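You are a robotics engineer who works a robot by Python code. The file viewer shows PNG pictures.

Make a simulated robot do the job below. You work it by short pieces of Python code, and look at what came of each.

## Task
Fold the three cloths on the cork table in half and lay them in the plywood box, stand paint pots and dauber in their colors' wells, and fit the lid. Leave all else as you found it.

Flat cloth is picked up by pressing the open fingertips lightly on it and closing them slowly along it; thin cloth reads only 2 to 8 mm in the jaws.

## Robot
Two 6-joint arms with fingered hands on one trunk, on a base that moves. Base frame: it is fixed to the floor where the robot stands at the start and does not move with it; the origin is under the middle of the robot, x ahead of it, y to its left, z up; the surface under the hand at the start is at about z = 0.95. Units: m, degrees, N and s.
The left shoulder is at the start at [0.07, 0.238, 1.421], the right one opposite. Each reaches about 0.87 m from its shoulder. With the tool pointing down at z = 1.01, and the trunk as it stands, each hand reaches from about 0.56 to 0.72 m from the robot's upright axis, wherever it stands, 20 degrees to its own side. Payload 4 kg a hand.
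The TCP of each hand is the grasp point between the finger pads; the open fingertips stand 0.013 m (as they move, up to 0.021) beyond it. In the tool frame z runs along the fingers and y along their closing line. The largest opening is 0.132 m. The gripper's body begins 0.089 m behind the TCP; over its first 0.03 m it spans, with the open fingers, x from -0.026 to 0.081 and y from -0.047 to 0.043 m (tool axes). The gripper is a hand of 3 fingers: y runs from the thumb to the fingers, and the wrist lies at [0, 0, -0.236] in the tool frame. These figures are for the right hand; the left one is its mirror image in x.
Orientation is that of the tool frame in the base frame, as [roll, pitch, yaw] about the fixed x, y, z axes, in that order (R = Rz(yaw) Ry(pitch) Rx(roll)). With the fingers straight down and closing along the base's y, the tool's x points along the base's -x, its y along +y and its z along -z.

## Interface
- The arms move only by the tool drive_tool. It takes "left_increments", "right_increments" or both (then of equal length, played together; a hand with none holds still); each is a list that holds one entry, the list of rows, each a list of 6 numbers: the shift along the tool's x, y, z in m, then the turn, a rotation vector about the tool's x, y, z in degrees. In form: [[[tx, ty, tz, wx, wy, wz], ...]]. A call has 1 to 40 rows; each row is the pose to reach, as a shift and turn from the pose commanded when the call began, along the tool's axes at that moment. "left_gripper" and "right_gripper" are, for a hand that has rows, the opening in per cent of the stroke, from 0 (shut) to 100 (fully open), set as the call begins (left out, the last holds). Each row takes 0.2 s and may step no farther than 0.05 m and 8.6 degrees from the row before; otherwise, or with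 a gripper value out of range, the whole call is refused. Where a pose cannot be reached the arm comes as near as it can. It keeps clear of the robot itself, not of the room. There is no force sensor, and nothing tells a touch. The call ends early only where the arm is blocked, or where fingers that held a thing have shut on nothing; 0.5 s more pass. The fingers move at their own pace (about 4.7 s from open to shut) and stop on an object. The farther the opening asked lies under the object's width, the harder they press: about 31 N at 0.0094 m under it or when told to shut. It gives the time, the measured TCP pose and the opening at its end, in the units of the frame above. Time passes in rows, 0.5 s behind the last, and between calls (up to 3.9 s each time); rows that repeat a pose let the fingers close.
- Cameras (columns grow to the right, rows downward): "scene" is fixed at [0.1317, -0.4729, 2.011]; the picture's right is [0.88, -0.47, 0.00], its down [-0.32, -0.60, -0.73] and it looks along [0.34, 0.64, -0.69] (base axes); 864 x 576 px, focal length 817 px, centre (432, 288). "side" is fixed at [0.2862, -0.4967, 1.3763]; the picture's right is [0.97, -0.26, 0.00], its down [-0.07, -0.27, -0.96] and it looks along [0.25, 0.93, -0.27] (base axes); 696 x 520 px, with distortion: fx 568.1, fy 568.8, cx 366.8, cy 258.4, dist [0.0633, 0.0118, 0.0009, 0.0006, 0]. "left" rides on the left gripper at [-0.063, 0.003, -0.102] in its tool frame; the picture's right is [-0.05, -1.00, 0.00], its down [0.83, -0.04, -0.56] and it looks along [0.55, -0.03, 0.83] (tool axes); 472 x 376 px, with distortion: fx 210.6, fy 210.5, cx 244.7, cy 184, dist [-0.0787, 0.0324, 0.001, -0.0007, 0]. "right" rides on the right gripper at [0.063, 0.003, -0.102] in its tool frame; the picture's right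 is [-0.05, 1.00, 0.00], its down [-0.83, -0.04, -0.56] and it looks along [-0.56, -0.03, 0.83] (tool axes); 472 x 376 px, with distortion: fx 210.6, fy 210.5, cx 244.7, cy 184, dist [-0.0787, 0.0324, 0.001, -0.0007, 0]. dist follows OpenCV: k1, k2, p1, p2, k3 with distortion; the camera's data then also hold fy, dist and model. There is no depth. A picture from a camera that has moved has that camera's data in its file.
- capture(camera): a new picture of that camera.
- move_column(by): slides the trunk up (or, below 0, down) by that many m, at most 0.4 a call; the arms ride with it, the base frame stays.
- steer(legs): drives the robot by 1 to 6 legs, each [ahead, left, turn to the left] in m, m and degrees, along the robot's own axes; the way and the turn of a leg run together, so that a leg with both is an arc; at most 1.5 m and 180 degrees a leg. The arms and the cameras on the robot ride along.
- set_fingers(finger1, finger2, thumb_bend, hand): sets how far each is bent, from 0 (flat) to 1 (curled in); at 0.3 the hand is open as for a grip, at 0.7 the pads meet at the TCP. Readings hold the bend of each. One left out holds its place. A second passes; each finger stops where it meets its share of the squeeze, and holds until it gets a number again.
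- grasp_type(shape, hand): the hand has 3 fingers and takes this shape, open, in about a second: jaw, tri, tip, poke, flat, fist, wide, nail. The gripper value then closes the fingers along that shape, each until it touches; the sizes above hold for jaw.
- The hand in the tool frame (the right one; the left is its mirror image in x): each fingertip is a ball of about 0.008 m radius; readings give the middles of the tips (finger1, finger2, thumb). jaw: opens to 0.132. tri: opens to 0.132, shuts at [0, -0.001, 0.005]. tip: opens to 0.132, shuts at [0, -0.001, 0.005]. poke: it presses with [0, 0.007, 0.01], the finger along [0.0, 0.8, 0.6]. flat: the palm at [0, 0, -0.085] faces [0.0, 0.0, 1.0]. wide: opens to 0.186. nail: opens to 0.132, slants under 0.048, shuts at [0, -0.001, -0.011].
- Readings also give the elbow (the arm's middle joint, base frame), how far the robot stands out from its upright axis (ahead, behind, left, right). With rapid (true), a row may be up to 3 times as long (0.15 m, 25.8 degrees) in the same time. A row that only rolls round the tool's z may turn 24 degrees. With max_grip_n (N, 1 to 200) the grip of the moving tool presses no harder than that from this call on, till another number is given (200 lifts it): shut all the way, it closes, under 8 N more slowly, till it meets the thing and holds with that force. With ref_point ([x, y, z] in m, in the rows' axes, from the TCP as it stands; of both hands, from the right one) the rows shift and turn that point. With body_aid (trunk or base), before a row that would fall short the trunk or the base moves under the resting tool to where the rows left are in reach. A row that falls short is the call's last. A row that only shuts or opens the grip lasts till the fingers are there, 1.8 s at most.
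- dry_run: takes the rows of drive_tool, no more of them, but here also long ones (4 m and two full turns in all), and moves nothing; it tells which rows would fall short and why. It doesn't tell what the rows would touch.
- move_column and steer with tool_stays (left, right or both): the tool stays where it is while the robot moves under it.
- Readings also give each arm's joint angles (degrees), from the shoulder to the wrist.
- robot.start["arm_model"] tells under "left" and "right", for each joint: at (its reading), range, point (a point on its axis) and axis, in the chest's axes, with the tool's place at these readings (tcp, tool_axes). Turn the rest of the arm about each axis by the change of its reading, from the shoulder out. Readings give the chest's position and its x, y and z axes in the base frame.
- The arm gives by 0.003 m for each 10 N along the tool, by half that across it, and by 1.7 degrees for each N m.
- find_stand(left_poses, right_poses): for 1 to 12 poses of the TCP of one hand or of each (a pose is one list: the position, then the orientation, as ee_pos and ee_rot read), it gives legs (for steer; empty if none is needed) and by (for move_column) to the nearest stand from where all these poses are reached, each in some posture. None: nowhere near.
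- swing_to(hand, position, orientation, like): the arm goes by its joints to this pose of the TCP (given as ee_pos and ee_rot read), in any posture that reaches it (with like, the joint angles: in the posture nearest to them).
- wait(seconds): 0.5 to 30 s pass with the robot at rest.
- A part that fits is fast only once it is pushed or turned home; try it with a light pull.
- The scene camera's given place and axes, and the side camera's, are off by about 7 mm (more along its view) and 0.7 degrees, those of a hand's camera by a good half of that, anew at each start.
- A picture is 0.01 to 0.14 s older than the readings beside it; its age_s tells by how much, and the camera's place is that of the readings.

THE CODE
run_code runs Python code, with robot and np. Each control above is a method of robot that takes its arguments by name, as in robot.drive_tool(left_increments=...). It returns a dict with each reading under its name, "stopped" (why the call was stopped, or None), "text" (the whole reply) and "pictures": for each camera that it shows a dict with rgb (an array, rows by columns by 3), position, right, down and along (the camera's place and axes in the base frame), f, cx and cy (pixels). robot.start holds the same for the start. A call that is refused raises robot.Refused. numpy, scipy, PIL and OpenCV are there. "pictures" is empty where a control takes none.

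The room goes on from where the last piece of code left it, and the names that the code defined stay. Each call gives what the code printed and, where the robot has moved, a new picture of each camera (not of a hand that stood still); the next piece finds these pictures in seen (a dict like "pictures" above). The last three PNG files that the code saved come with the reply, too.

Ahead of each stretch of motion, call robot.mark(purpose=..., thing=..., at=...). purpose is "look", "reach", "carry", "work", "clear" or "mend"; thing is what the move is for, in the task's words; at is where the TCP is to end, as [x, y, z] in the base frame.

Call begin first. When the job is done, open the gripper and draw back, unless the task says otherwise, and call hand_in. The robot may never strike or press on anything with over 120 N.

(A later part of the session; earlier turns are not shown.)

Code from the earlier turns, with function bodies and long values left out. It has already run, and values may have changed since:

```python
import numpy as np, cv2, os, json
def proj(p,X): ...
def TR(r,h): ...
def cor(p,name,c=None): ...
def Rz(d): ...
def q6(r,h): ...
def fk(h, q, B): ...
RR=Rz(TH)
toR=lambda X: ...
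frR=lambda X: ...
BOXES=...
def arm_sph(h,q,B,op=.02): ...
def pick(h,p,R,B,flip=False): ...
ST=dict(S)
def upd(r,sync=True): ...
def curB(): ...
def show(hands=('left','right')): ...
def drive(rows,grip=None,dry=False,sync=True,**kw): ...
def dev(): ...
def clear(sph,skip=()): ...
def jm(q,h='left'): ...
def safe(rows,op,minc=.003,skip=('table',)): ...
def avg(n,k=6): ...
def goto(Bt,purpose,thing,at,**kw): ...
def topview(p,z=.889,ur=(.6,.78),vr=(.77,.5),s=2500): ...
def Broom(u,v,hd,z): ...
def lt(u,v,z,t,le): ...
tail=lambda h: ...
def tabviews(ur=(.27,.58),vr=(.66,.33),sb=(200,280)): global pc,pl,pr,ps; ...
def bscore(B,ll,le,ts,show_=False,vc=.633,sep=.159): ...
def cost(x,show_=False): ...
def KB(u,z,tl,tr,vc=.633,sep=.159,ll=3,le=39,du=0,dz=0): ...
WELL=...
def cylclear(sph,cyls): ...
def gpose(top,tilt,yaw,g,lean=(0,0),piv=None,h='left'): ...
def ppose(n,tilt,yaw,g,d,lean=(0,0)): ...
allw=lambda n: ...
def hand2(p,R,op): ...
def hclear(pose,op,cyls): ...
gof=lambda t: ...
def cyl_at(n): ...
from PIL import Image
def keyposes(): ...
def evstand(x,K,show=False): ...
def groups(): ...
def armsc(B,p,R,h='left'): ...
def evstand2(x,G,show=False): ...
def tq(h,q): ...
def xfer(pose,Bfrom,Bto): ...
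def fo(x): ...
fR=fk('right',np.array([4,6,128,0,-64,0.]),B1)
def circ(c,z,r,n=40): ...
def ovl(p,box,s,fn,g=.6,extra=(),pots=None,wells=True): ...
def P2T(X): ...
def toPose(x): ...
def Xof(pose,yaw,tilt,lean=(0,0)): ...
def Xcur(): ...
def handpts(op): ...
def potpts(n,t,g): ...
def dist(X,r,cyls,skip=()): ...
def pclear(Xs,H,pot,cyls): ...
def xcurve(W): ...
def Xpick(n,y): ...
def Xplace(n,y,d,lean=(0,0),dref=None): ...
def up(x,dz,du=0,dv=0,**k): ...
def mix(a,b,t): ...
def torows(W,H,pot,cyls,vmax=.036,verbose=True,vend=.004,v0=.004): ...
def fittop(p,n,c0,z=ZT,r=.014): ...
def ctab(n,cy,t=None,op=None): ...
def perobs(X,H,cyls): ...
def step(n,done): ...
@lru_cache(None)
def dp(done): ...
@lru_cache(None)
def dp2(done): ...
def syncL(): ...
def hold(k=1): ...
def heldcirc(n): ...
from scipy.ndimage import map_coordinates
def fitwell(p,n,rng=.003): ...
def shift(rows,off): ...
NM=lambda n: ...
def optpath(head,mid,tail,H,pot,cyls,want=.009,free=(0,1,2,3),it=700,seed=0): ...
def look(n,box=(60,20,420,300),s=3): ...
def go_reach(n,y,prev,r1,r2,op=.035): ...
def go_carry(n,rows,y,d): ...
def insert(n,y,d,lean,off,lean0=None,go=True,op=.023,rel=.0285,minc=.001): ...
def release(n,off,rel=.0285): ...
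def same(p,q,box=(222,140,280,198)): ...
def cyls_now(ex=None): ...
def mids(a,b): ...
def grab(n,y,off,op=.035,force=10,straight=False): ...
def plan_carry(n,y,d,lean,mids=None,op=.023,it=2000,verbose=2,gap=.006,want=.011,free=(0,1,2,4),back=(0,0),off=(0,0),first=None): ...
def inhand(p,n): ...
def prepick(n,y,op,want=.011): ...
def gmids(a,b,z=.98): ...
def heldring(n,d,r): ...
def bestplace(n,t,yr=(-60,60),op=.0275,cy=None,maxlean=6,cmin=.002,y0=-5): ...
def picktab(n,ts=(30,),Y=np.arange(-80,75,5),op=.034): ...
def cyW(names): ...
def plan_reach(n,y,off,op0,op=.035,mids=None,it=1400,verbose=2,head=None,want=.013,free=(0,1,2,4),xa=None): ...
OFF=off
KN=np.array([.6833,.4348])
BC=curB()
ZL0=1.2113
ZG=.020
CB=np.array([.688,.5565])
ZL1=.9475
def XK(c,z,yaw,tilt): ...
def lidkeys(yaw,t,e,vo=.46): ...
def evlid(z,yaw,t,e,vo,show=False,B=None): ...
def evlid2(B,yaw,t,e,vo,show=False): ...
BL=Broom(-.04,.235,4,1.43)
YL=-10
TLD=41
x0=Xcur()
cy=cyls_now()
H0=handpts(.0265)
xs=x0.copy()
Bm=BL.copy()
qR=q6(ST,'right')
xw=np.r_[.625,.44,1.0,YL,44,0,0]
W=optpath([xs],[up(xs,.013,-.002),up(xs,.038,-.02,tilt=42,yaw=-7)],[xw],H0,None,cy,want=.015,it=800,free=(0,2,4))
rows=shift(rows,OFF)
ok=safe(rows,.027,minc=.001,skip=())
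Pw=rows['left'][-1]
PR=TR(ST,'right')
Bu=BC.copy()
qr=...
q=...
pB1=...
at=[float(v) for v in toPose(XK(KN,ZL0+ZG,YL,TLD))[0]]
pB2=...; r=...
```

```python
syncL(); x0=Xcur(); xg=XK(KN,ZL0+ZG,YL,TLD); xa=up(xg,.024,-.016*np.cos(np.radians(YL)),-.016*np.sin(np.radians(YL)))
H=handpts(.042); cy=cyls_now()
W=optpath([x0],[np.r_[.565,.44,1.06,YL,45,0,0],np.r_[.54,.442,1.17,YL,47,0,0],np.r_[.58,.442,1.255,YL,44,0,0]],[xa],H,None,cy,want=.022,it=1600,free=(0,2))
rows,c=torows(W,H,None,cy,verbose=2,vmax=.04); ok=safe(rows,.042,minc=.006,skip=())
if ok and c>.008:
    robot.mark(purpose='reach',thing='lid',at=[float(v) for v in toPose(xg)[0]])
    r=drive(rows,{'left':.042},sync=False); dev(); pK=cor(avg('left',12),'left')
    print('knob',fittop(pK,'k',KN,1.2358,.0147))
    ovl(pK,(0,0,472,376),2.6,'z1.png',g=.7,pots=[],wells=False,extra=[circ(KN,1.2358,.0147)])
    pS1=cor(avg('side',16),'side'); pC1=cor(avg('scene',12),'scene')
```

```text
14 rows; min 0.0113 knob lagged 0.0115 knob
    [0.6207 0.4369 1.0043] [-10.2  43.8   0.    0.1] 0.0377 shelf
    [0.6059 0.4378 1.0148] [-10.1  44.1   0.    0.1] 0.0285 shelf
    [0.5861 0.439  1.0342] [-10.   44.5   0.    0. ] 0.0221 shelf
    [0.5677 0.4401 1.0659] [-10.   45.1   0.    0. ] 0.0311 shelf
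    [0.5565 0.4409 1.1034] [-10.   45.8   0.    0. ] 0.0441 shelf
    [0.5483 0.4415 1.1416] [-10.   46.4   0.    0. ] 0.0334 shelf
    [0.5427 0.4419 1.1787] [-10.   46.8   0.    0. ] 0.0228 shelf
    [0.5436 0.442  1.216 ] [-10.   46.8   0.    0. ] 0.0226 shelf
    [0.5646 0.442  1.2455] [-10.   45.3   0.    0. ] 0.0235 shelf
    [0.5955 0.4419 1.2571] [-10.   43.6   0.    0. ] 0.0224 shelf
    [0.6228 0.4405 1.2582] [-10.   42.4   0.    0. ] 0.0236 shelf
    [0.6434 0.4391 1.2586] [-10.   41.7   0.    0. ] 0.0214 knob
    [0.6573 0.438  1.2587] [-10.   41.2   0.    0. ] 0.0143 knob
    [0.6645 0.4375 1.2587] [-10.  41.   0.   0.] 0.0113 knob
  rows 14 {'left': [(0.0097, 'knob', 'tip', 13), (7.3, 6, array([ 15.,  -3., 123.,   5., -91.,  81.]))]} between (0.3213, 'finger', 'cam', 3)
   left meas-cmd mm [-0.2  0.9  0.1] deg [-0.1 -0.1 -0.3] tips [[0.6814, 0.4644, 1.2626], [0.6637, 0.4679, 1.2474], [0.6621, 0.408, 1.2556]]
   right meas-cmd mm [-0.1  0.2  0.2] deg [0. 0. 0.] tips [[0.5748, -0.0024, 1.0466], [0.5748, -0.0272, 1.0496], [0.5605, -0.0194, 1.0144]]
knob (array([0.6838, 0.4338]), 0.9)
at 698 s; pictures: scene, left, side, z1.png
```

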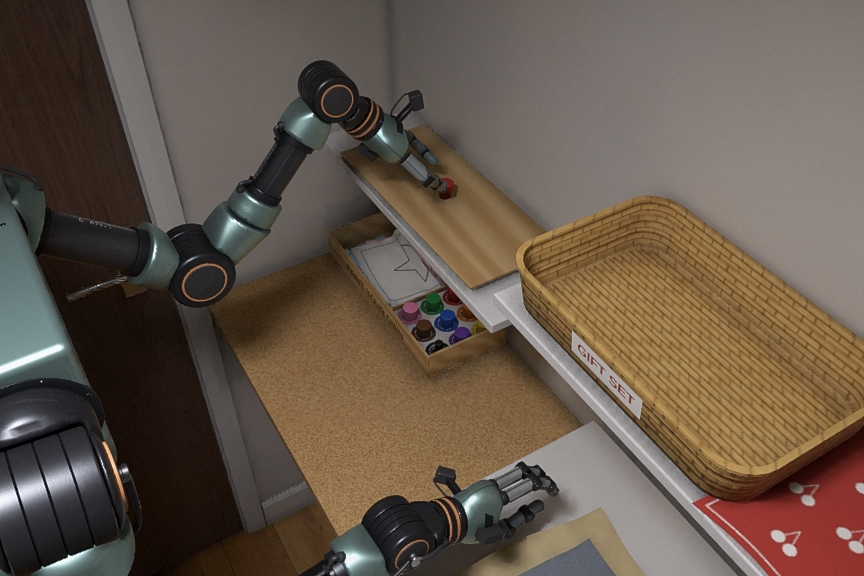

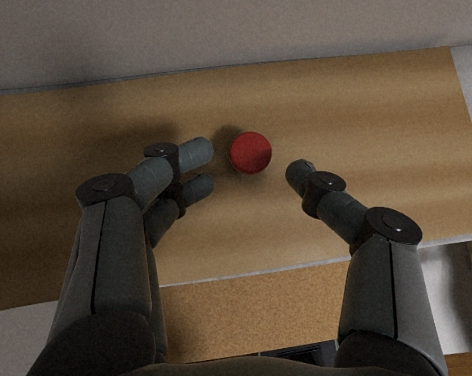

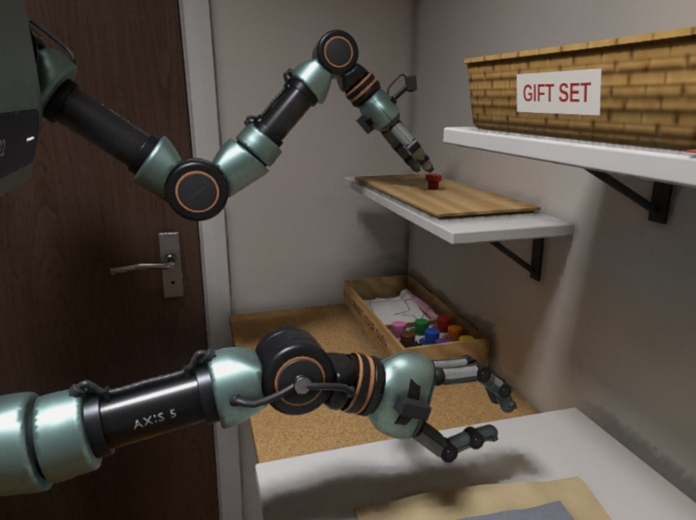

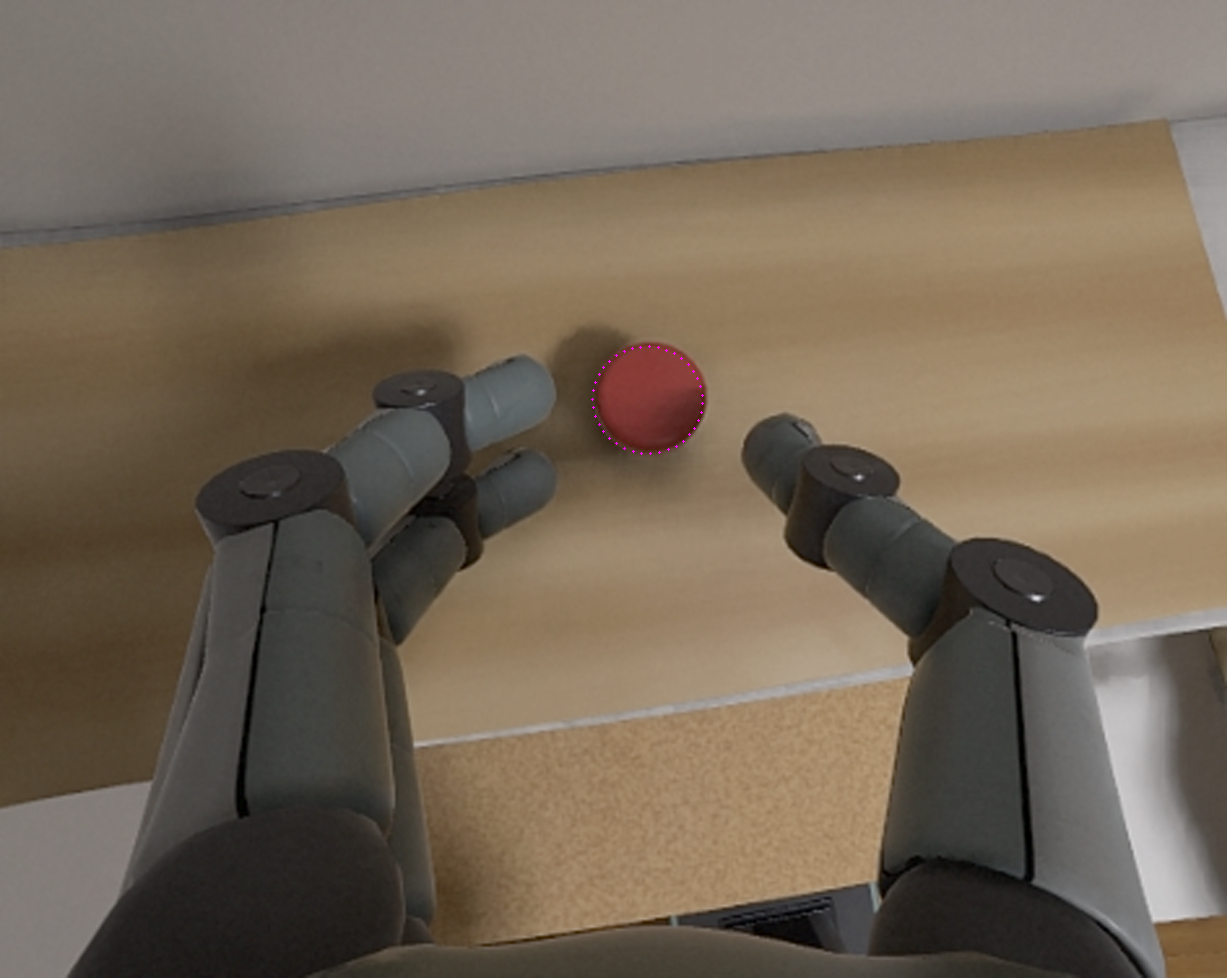

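```python
def prof(p,z,ax,c0,span,w=.012,ch=None,step=.00025,n=25):
    """mean colour profile across an edge lying at coordinate c0 of axis ax (0=u,1=v), averaged over span of the other axis"""
    t=np.arange(-w,w+1e-9,step); o=np.linspace(*span,n); T,O=np.meshgrid(t,o,indexing='ij')
    X=np.zeros(T.shape+(3,)); X[...,ax]=c0+T; X[...,1-ax]=O; X[...,2]=z
    uv=proj(p,frR(X.reshape(-1,3))); im=p['rgb'].astype(np.float32)
    return c0+t,np.array([map_coordinates(im[...,k],[uv[:,1],uv[:,0]],order=3,mode='nearest').reshape(T.shape).mean(1) for k in range(3)]).T
def edges(p,z,ax,c0,span,w=.012,k=3):
    t,P=prof(p,z,ax,c0,span,w); g=np.linalg.norm(np.gradient(np.log(P+8),axis=0),axis=1); sg=np.gradient(P.sum(1))
    I=[i for i in range(1,len(g)-1) if g[i]>=g[i-1] and g[i]>g[i+1]]; I=sorted(sorted(I,key=lambda i:-g[i])[:k])
    return ' '.join(f"{t[i]:.4f}({'+' if sg[i]>0 else '-'}{g[i]*100:.0f})" for i in I)
print('LID hand cam')
for v in (.25,.30,.36,.44,.52,.6): print(' far ',v,edges(pK,ZL0,0,.769,(v-.01,v+.01)))
for v in (.29,.39,.43,.47,.58): print(' near',v,edges(pK,ZL0,0,.598,(v-.008,v+.008)))
for u in (.70,.73,.755): print(' right',u,edges(pK,ZL0,1,.229,(u-.008,u+.008)))
print('BOX hand cam')
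for nm,p_ in(('B1',pB1),('B2',pB2)):
    for v in (.38,.45,.55,.63): print(' ',nm,'back ',v,edges(p_,.943,0,.772,(v-.012,v+.012)))
    for v in (.41,.45,.59,.62): print(' ',nm,'front',v,edges(p_,.943,0,.603,(v-.01,v+.01)))
    for u in (.63,.68,.74): print(' ',nm,'right',u,edges(p_,.943,1,.354,(u-.01,u+.01)))
Image.fromarray(topview({**pK,'rgb':(255*(pK['rgb']/255.)**.7).astype(np.uint8)},ZL0,(.57,.80),(.66,.20),2500)).save('z1.png')
Image.fromarray(topview({**pB2,'rgb':(255*(pB2['rgb']/255.)**.5).astype(np.uint8)},.943,(.57,.80),(.78,.32),2500)).save('z2.png')
```

```text
LID hand cam
 far  0.25 0.7635(-1) 0.7720(-3) 0.7735(+10)
 far  0.3 0.7595(-1) 0.7725(+7) 0.7755(+1)
 far  0.36 0.7708(-6) 0.7722(+12) 0.7748(+1)
 far  0.44 0.7692(-4) 0.7710(-6) 0.7722(+12)
 far  0.52 0.7680(-7) 0.7708(-7) 0.7720(+13)
 far  0.6 0.7668(-4) 0.7710(-6) 0.7722(+7)
 near 0.29 0.5942(+13) 0.5958(-4) 0.5995(-4)
 near 0.39 0.5945(+9) 0.5960(+5) 0.5972(-5)
 near 0.43 0.5925(+2) 0.5948(+14) 0.5972(-5)
 near 0.47 0.5877(+2) 0.5952(+15) 0.5970(-7)
 near 0.58 0.5885(+1) 0.6005(+1) 0.6070(+1)
 right 0.7 0.2270(-11) 0.2313(+0) 0.2370(+0)
 right 0.73 0.2210(-0) 0.2275(-9) 0.2318(+0)
 right 0.755 0.2278(-12) 0.2328(+0) 0.2353(+0)
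BOX hand cam
  B1 back  0.38 0.7688(-7) 0.7725(-6) 0.7742(+5)
  B1 back  0.45 0.7685(-11) 0.7702(+5) 0.7722(-6)
  B1 back  0.55 0.7680(-21) 0.7698(+5) 0.7732(+4)
  B1 back  0.63 0.7680(-21) 0.7695(+5) 0.7732(+4)
  B1 front 0.41 0.6010(+15) 0.6062(-77) 0.6072(+19)
  B1 front 0.45 0.6010(+14) 0.6065(-79) 0.6075(+25)
  B1 front 0.59 0.6010(+47) 0.6070(-63) 0.6100(+20)
  B1 front 0.62 0.6012(+22) 0.6070(-58) 0.6080(+20)
  B1 right 0.63 0.3525(+11) 0.3575(-59) 0.3585(+16)
  B1 right 0.68 0.3525(+5) 0.3573(-46) 0.3585(+12)
  B1 right 0.74 0.3523(+8) 0.3573(-31) 0.3615(-6)
  B2 back  0.38 0.7690(-11) 0.7740(+4) 0.7772(+4)
  B2 back  0.45 0.7688(-18) 0.7702(+5) 0.7738(+5)
  B2 back  0.55 0.7680(-21) 0.7695(+4) 0.7728(+5)
  B2 back  0.63 0.7678(-21) 0.7695(+5) 0.7725(+5)
  B2 front 0.41 0.6012(+16) 0.6068(-81) 0.6078(+25)
  B2 front 0.45 0.6015(+16) 0.6068(-82) 0.6078(+22)
  B2 front 0.59 0.6015(+41) 0.6070(-60) 0.6115(+28)
  B2 front 0.62 0.6018(+20) 0.6068(-53) 0.6078(+13)
  B2 right 0.63 0.3525(+9) 0.3578(-67) 0.3588(+28)
  B2 right 0.68 0.3528(+5) 0.3575(-45) 0.3588(+11)
  B2 right 0.74 0.3528(+7) 0.3573(-33) 0.3585(+7)
at 698 s; pictures: z1.png, z2.png
```

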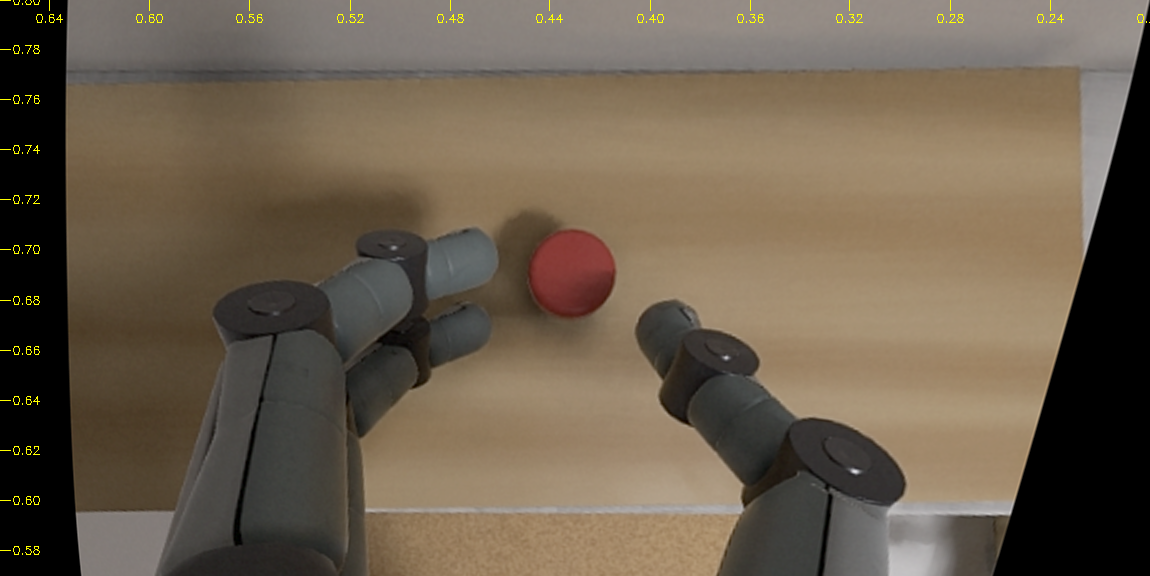

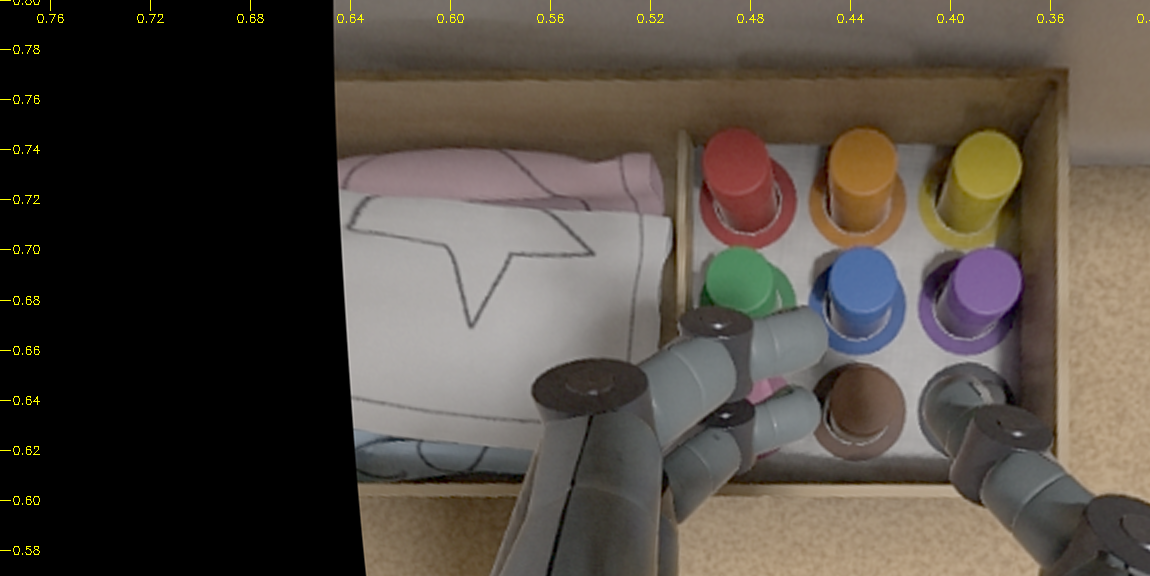

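```python
def ballc(p,X,r=.008):
    d=X-np.array(p['position']); d/=np.linalg.norm(d); a=np.cross(d,[0,0,1.]); a/=np.linalg.norm(a); b=np.cross(d,a); t=np.linspace(0,2*np.pi,30)
    return X+r*(np.outer(np.cos(t),a)+np.outer(np.sin(t),b))
def tipsW():
    p_,R_=TR(ST,'left'); return [p_+R_@np.array(t) for t in ST['left_fingertips']]
KN=np.array([.6838,.4338])
ovl(pS1,(400,140,455,198),17,'z1.png',extra=[ballc(pS1,x) for x in tipsW()]+[circ(KN,1.2358,.0147),circ(KN,1.2113,.0095)],pots=[],wells=False,g=.6)
ovl(pC1,(410,140,470,208),14,'z2.png',extra=[ballc(pC1,x) for x in tipsW()]+[circ(KN,1.2358,.0147),circ(KN,1.2113,.0095)],pots=[],wells=False,g=.6)
```

```text
at 698 s; pictures: z1.png, z2.png
```

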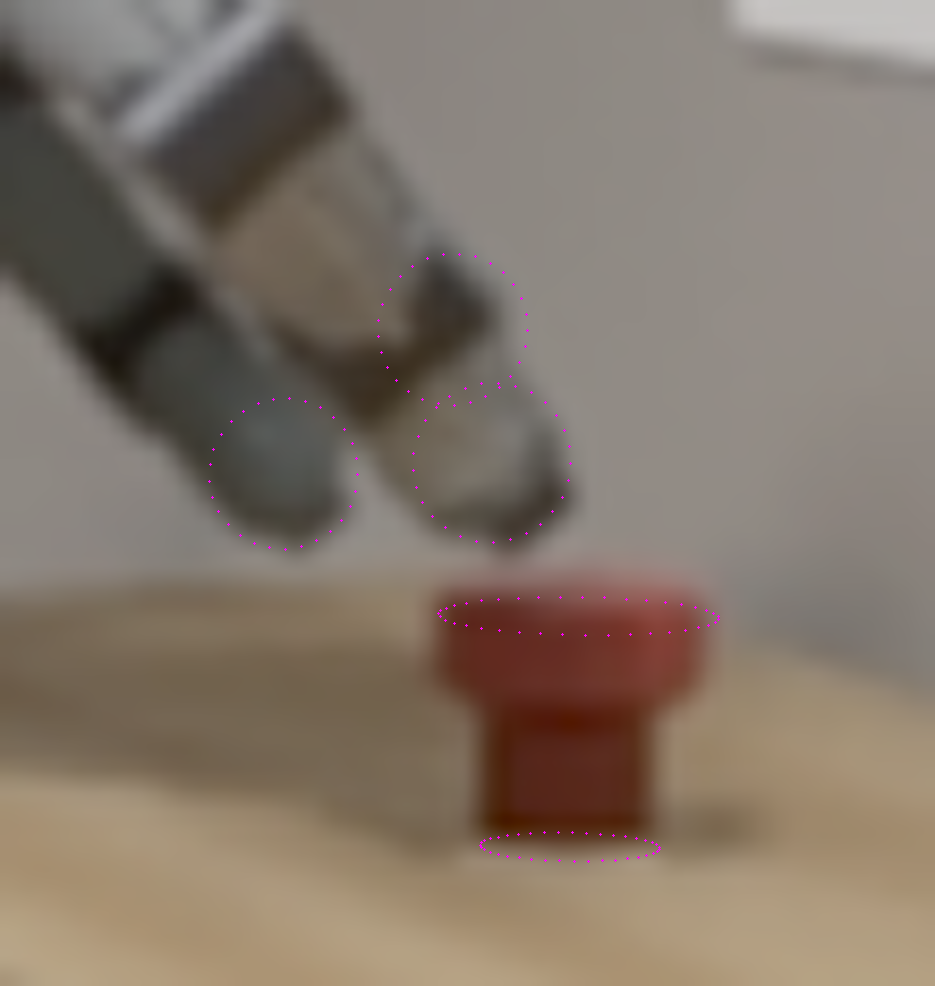

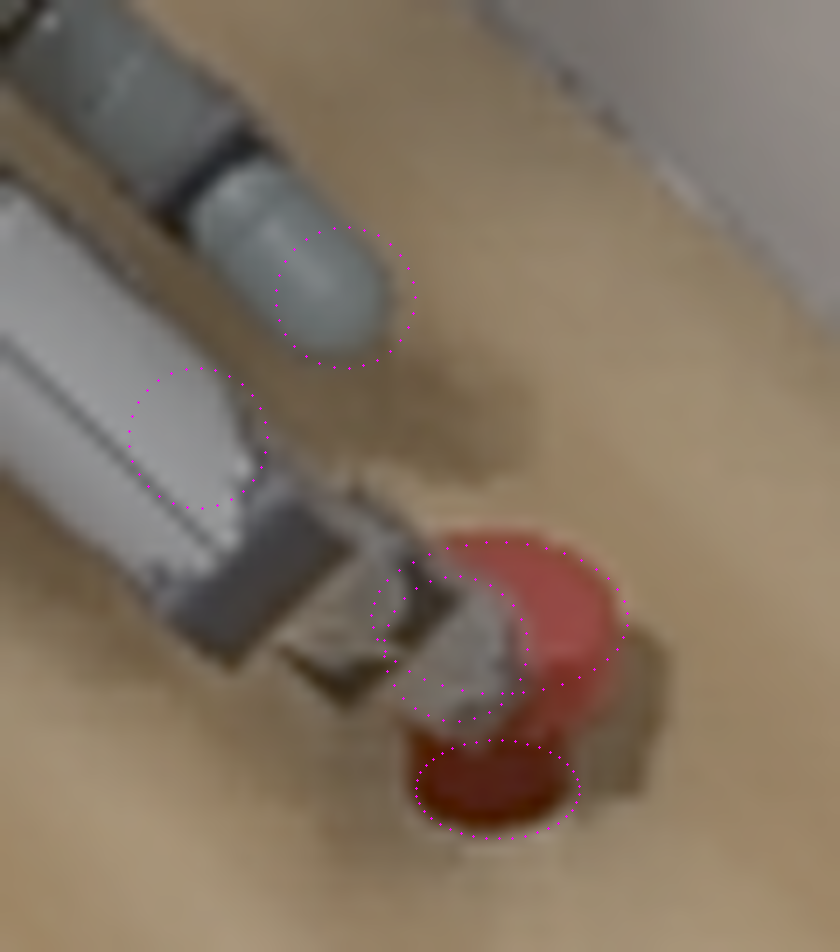

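```python
ZL0=1.2129; ZG=.0195; KN=np.array([.6834,.434])
print('lid, near',[edges(pK,ZL0,0,.598,(v-.008,v+.008),w=.004,k=2) for v in (.29,.43,.61)],'far',[edges(pK,ZL0,0,.769,(v-.008,v+.008),w=.005,k=2) for v in (.25,.44,.6)],'right',edges(pK,ZL0,1,.229,(.70,.75),k=1))
syncL(); x0=Xcur(); xg=XK(KN,ZL0+ZG,YL,TLD)
BOXES_k=BOXES.pop('knob'); BOXES['shelf']=([0.59,0.157,1.182],[0.79,0.715,ZL0])
cyk={'knob':(KN,1.2375,.0147)}
rows,c=torows([x0,mix(x0,xg,.5),xg],handpts(.042),None,cyk,verbose=2,vend=.003)
if c>.002 and safe(rows,.042,minc=.001,skip=()):
    robot.mark(purpose='reach',thing='lid',at=[float(v) for v in rows['left'][-1][0]])
    r=drive(rows,sync=False); dev(); pK1=cor(avg('left',8),'left')
    r=drive(hold(1),{'left':0},sync=False,max_grip_n=18); dev(); show()
    pK2=cor(avg('left',12),'left'); PG=TR(ST,'left')
    ovl(pK1,(170,100,330,240),5,'z1.png',g=.7,pots=[],wells=False,extra=[circ(KN,1.2375,.0147)])
    ovl(pK2,(170,100,330,240),5,'z2.png',g=.7,pots=[],wells=False,extra=[circ(KN,1.2375,.0147)])
    pS2=cor(avg('side',16),'side'); pC2=cor(avg('scene',12),'scene')
    ovl(pS2,(400,140,455,198),14,'z3.png',extra=[ballc(pS2,x) for x in tipsW()],pots=[],wells=False,g=.6)
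```

```text
lid, near ['0.5948(+14) 0.5962(-4)', '0.5952(+14) 0.5978(-5)', '0.5962(-47) 0.5972(+10)'] far ['0.7722(+10) 0.7738(-1)', '0.7698(-5) 0.7710(+11)', '0.7698(-5) 0.7710(+7)'] right 0.2295(-10)
3 rows; min 0.0035 shelf lagged 0.0038 shelf
    [0.6694 0.437  1.2516] [-10.2  41.1   0.    0.1] 0.012 knob
    [0.6768 0.4349 1.241 ] [-10.1  41.    0.    0. ] 0.0078 knob
    [0.6804 0.4339 1.2358] [-10.  41.   0.   0.] 0.0035 shelf
  rows 3 {'left': [(0.0024, 'shelf', 'tip', 2), (14.0, 2, array([ 45.,  -4.,  87.,   4., -92.,  82.]))]} between (0.336, 'sh', 'sh', 0)
   left meas-cmd mm [ 0.1  0.3 -0.5] deg [-0.1  0.   0.2] tips [[0.6973, 0.4604, 1.2391], [0.6796, 0.4638, 1.2239], [0.6785, 0.4038, 1.2321]]
   right meas-cmd mm [-0.2  0.3  0.4] deg [0. 0. 0.] tips [[0.5747, -0.0023, 1.0468], [0.5747, -0.0271, 1.0498], [0.5604, -0.0193, 1.0146]]
   left meas-cmd mm [ 0.6  1.3 -0.8] deg [-0.2  0.   0.4] tips [[0.6961, 0.4521, 1.239], [0.6791, 0.4539, 1.2227], [0.6797, 0.4168, 1.2335]]
   right meas-cmd mm [0.3 0.4 0. ] deg [0. 0. 0.] tips [[0.5752, -0.0022, 1.0464], [0.5752, -0.0271, 1.0494], [0.5609, -0.0192, 1.0142]]
t 701.5 stopped None base [-0.0539, 0.2321, 3.6] chest [-0.0477  0.2333  3.6635  1.4291]
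  left room [0.681  0.4353 1.235 ] z-axis [ 0.646 -0.112 -0.755] y-axis [ 0.167  0.986 -0.004] open 0.0221 q [ 45.2  -3.7  87.2   3.6 -91.7  82.3] tips [[-0.0118, 0.0191, 0.0048], [0.0118, 0.0181, 0.0059], [-0.0003, -0.0184, 0.0024]]
  right room [ 0.5643 -0.0167  1.0332] z-axis [ 0.93  -0.02  -0.368] y-axis [0.368 0.101 0.924] open 0.0211 q [ -6.9   3.8 104.8  -2.7 -29.4   0.7] tips [[0.0129, 0.0177, 0.005], [-0.0121, 0.0179, 0.0044], [-0.0005, -0.0191, 0.0039]]
at 701 s; pictures: scene, left, side, z1.png, z2.png, z3.png
```

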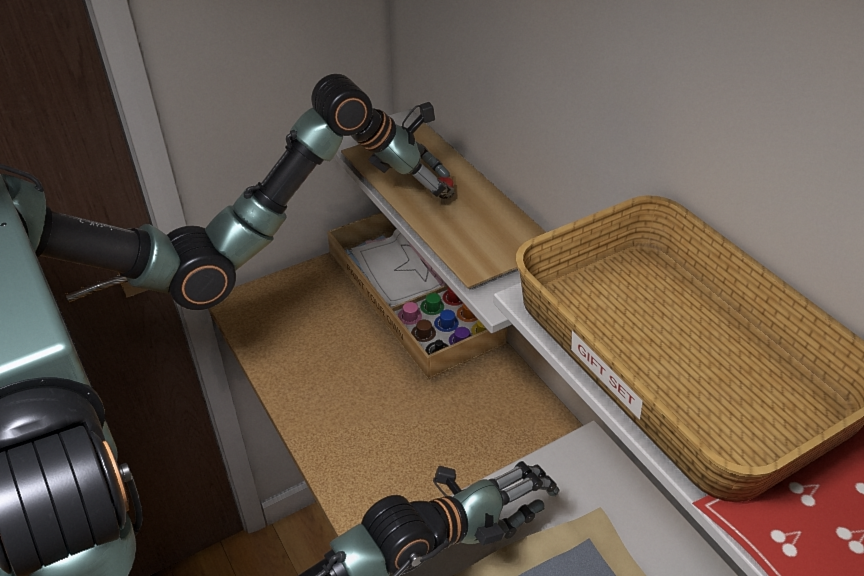

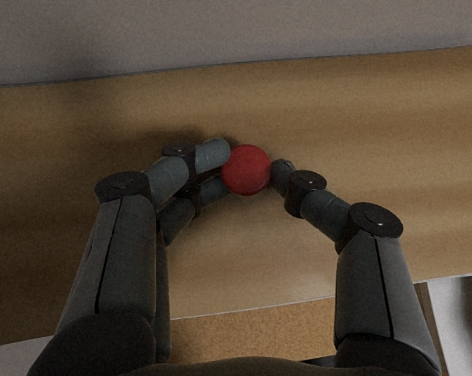

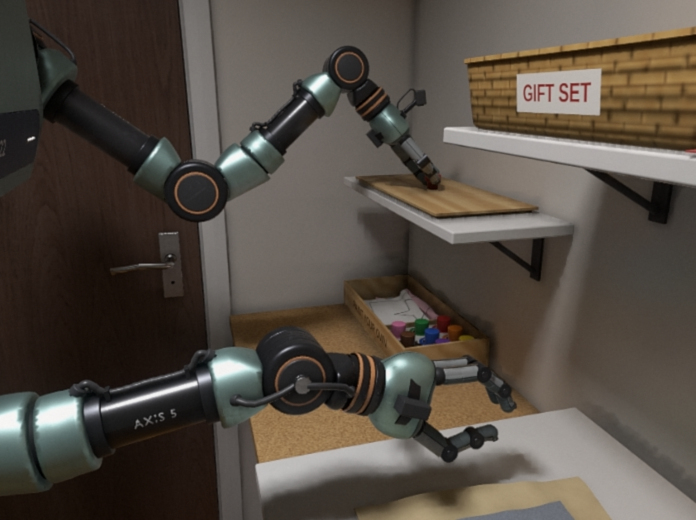

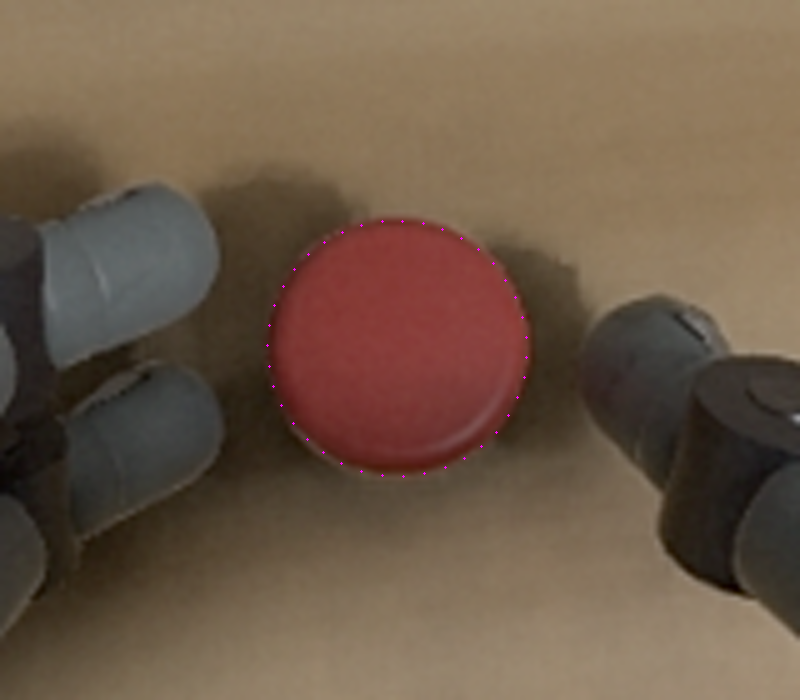

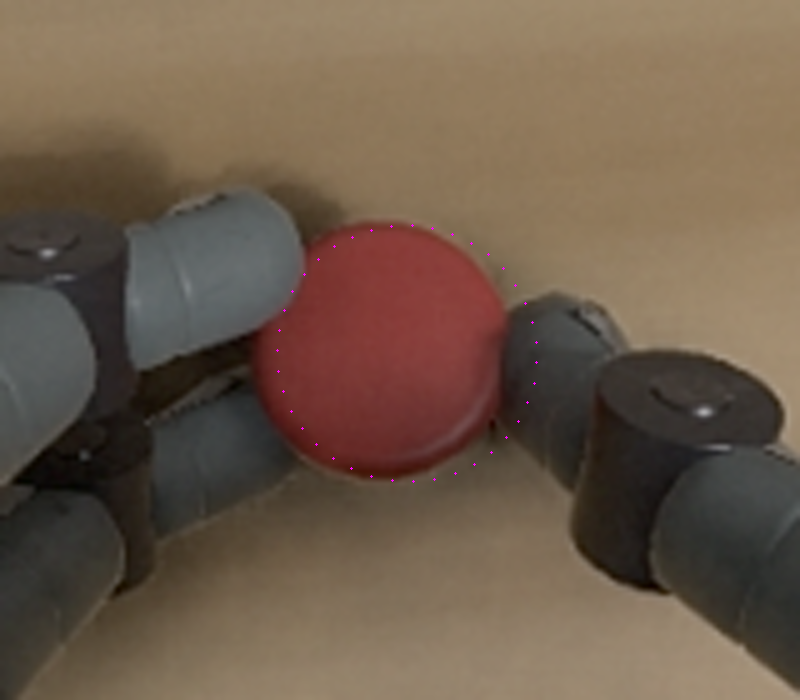

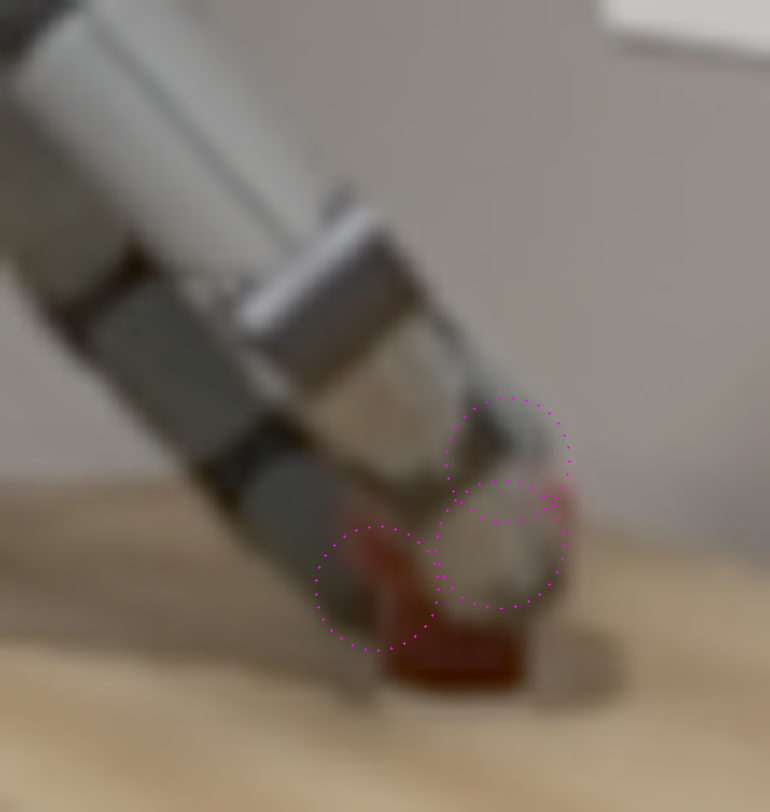

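```python
kc=fittop(pK2,'k',KN+[0,.0025],1.2375,.0147); print(kc)
def edge1(p,z,ax,c0,span,sign,w=.004):
    t,P=prof(p,z,ax,c0,span,w); g=np.gradient(np.log(P+8).sum(1))*sign if isinstance(sign,int) else np.gradient(np.log(P+8)@np.array(sign)); i=g[1:-1].argmax()+1
    return t[i]+(t[1]-t[0])*.5*(g[i-1]-g[i+1])/(g[i-1]-2*g[i]+g[i+1]-1e-12)
RB=(1.,0,-1.)
F=[(v,edge1(pK2,ZL0,0,.7685-.013*(v-.434),(v-.01,v+.01),(-1.,0,1.))) for v in np.arange(.27,.61,.03)]
N=[(v,edge1(pK2,ZL0,0,.598-.013*(v-.434),(v-.006,v+.006),RB,w=.0025)) for v in (.31,.32,.40,.42,.44,.46,.48,.57,.58)]
for A in (F,N):
    A=np.array(A); k=np.polyfit(A[:,0]-kc[0][1],A[:,1],1); print(np.round(A[:,1],4),'yaw',round(-np.degrees(k[0]),2),'u',round(k[1],4))
Image.fromarray(topview({**pK2,'rgb':(255*(pK2['rgb']/255.)**.7).astype(np.uint8)},ZL0,(.57,.80),(.66,.20),2500)).save('z1.png')
```

```text
(array([0.6839, 0.437 ]), 0.84)
[0.7704 0.7703 0.7699 0.77   0.7694 0.7692 0.7692 0.7691 0.769  0.7691 0.7687 0.7688] yaw 0.29 u 0.7694
[0.5987 0.5986 0.5986 0.5987 0.5988 0.5989 0.5989 0.5989 0.5989] yaw -0.07 u 0.5988
at 701 s; pictures: z1.png
```

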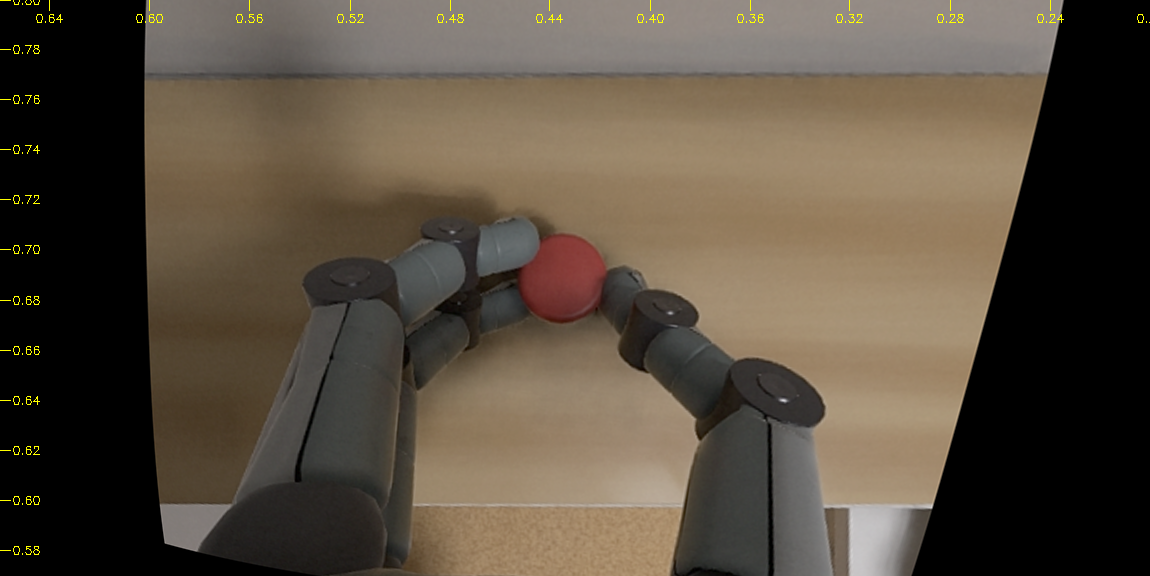

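```python
Lp=frR(np.array([.684,.437,ZL0])); LR=RR@Rz(.1)
LID=[PG[1].T@(Lp-PG[0]),PG[1].T@LR]     # lid frame in the tool frame
HW,HL=.0853,.205
def lidpose(P=None):
    P=TR(ST,'left') if P is None else P; return P[0]+P[1]@LID[0],P[1]@LID[1]
def rect(pose,hw=HW,hl=HL,z=0,n=60):
    c=np.array([[-hw,-hl,z],[hw,-hl,z],[hw,hl,z],[-hw,hl,z],[-hw,-hl,z]]); X=np.vstack([np.linspace(a,b,n) for a,b in zip(c,c[1:])]); return pose[0]+X@pose[1].T
syncL(); x0=Xcur(); x1=up(x0,.02,-.015)
rows,c=torows([x0,up(x0,.008,-.001),x1],handpts(.022),None,{},verbose=1,vmax=.01,vend=.006)
robot.mark(purpose='carry',thing='lid',at=[float(v) for v in toPose(XK(CB,ZL1+ZG,YL,TLD))[0]])
r=drive(rows,sync=False); dev(); print(ST['left_opening'])
pS3=cor(avg('side',16),'side'); pC3=cor(avg('scene',12),'scene'); pK3=cor(avg('left',12),'left')
ovl(pS2,(340,145,560,235),6,'z1.png',extra=[rect(lidpose(PG))],pots=[],wells=False,g=.7)
ovl(pS3,(340,135,560,225),6,'z2.png',extra=[rect(lidpose())],pots=[],wells=False,g=.7)
ovl(pK3,(0,0,472,376),2.6,'z3.png',extra=[rect(lidpose())],pots=[],wells=False,g=.7)
```

```text
3 rows; min 0.0026 shelf lagged 0.0026 shelf
   left meas-cmd mm [-0.6 -0.8  1.2] deg [ 0.1 -0.  -0.1] tips [[0.6805, 0.4512, 1.2603], [0.6634, 0.4531, 1.244], [0.6641, 0.416, 1.2546]]
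   right meas-cmd mm [0.  0.3 0.1] deg [0. 0. 0.] tips [[0.5749, -0.0023, 1.0465], [0.5749, -0.0271, 1.0495], [0.5606, -0.0193, 1.0143]]
0.0216
at 703 s; pictures: scene, left, side, z1.png, z2.png, z3.png
```

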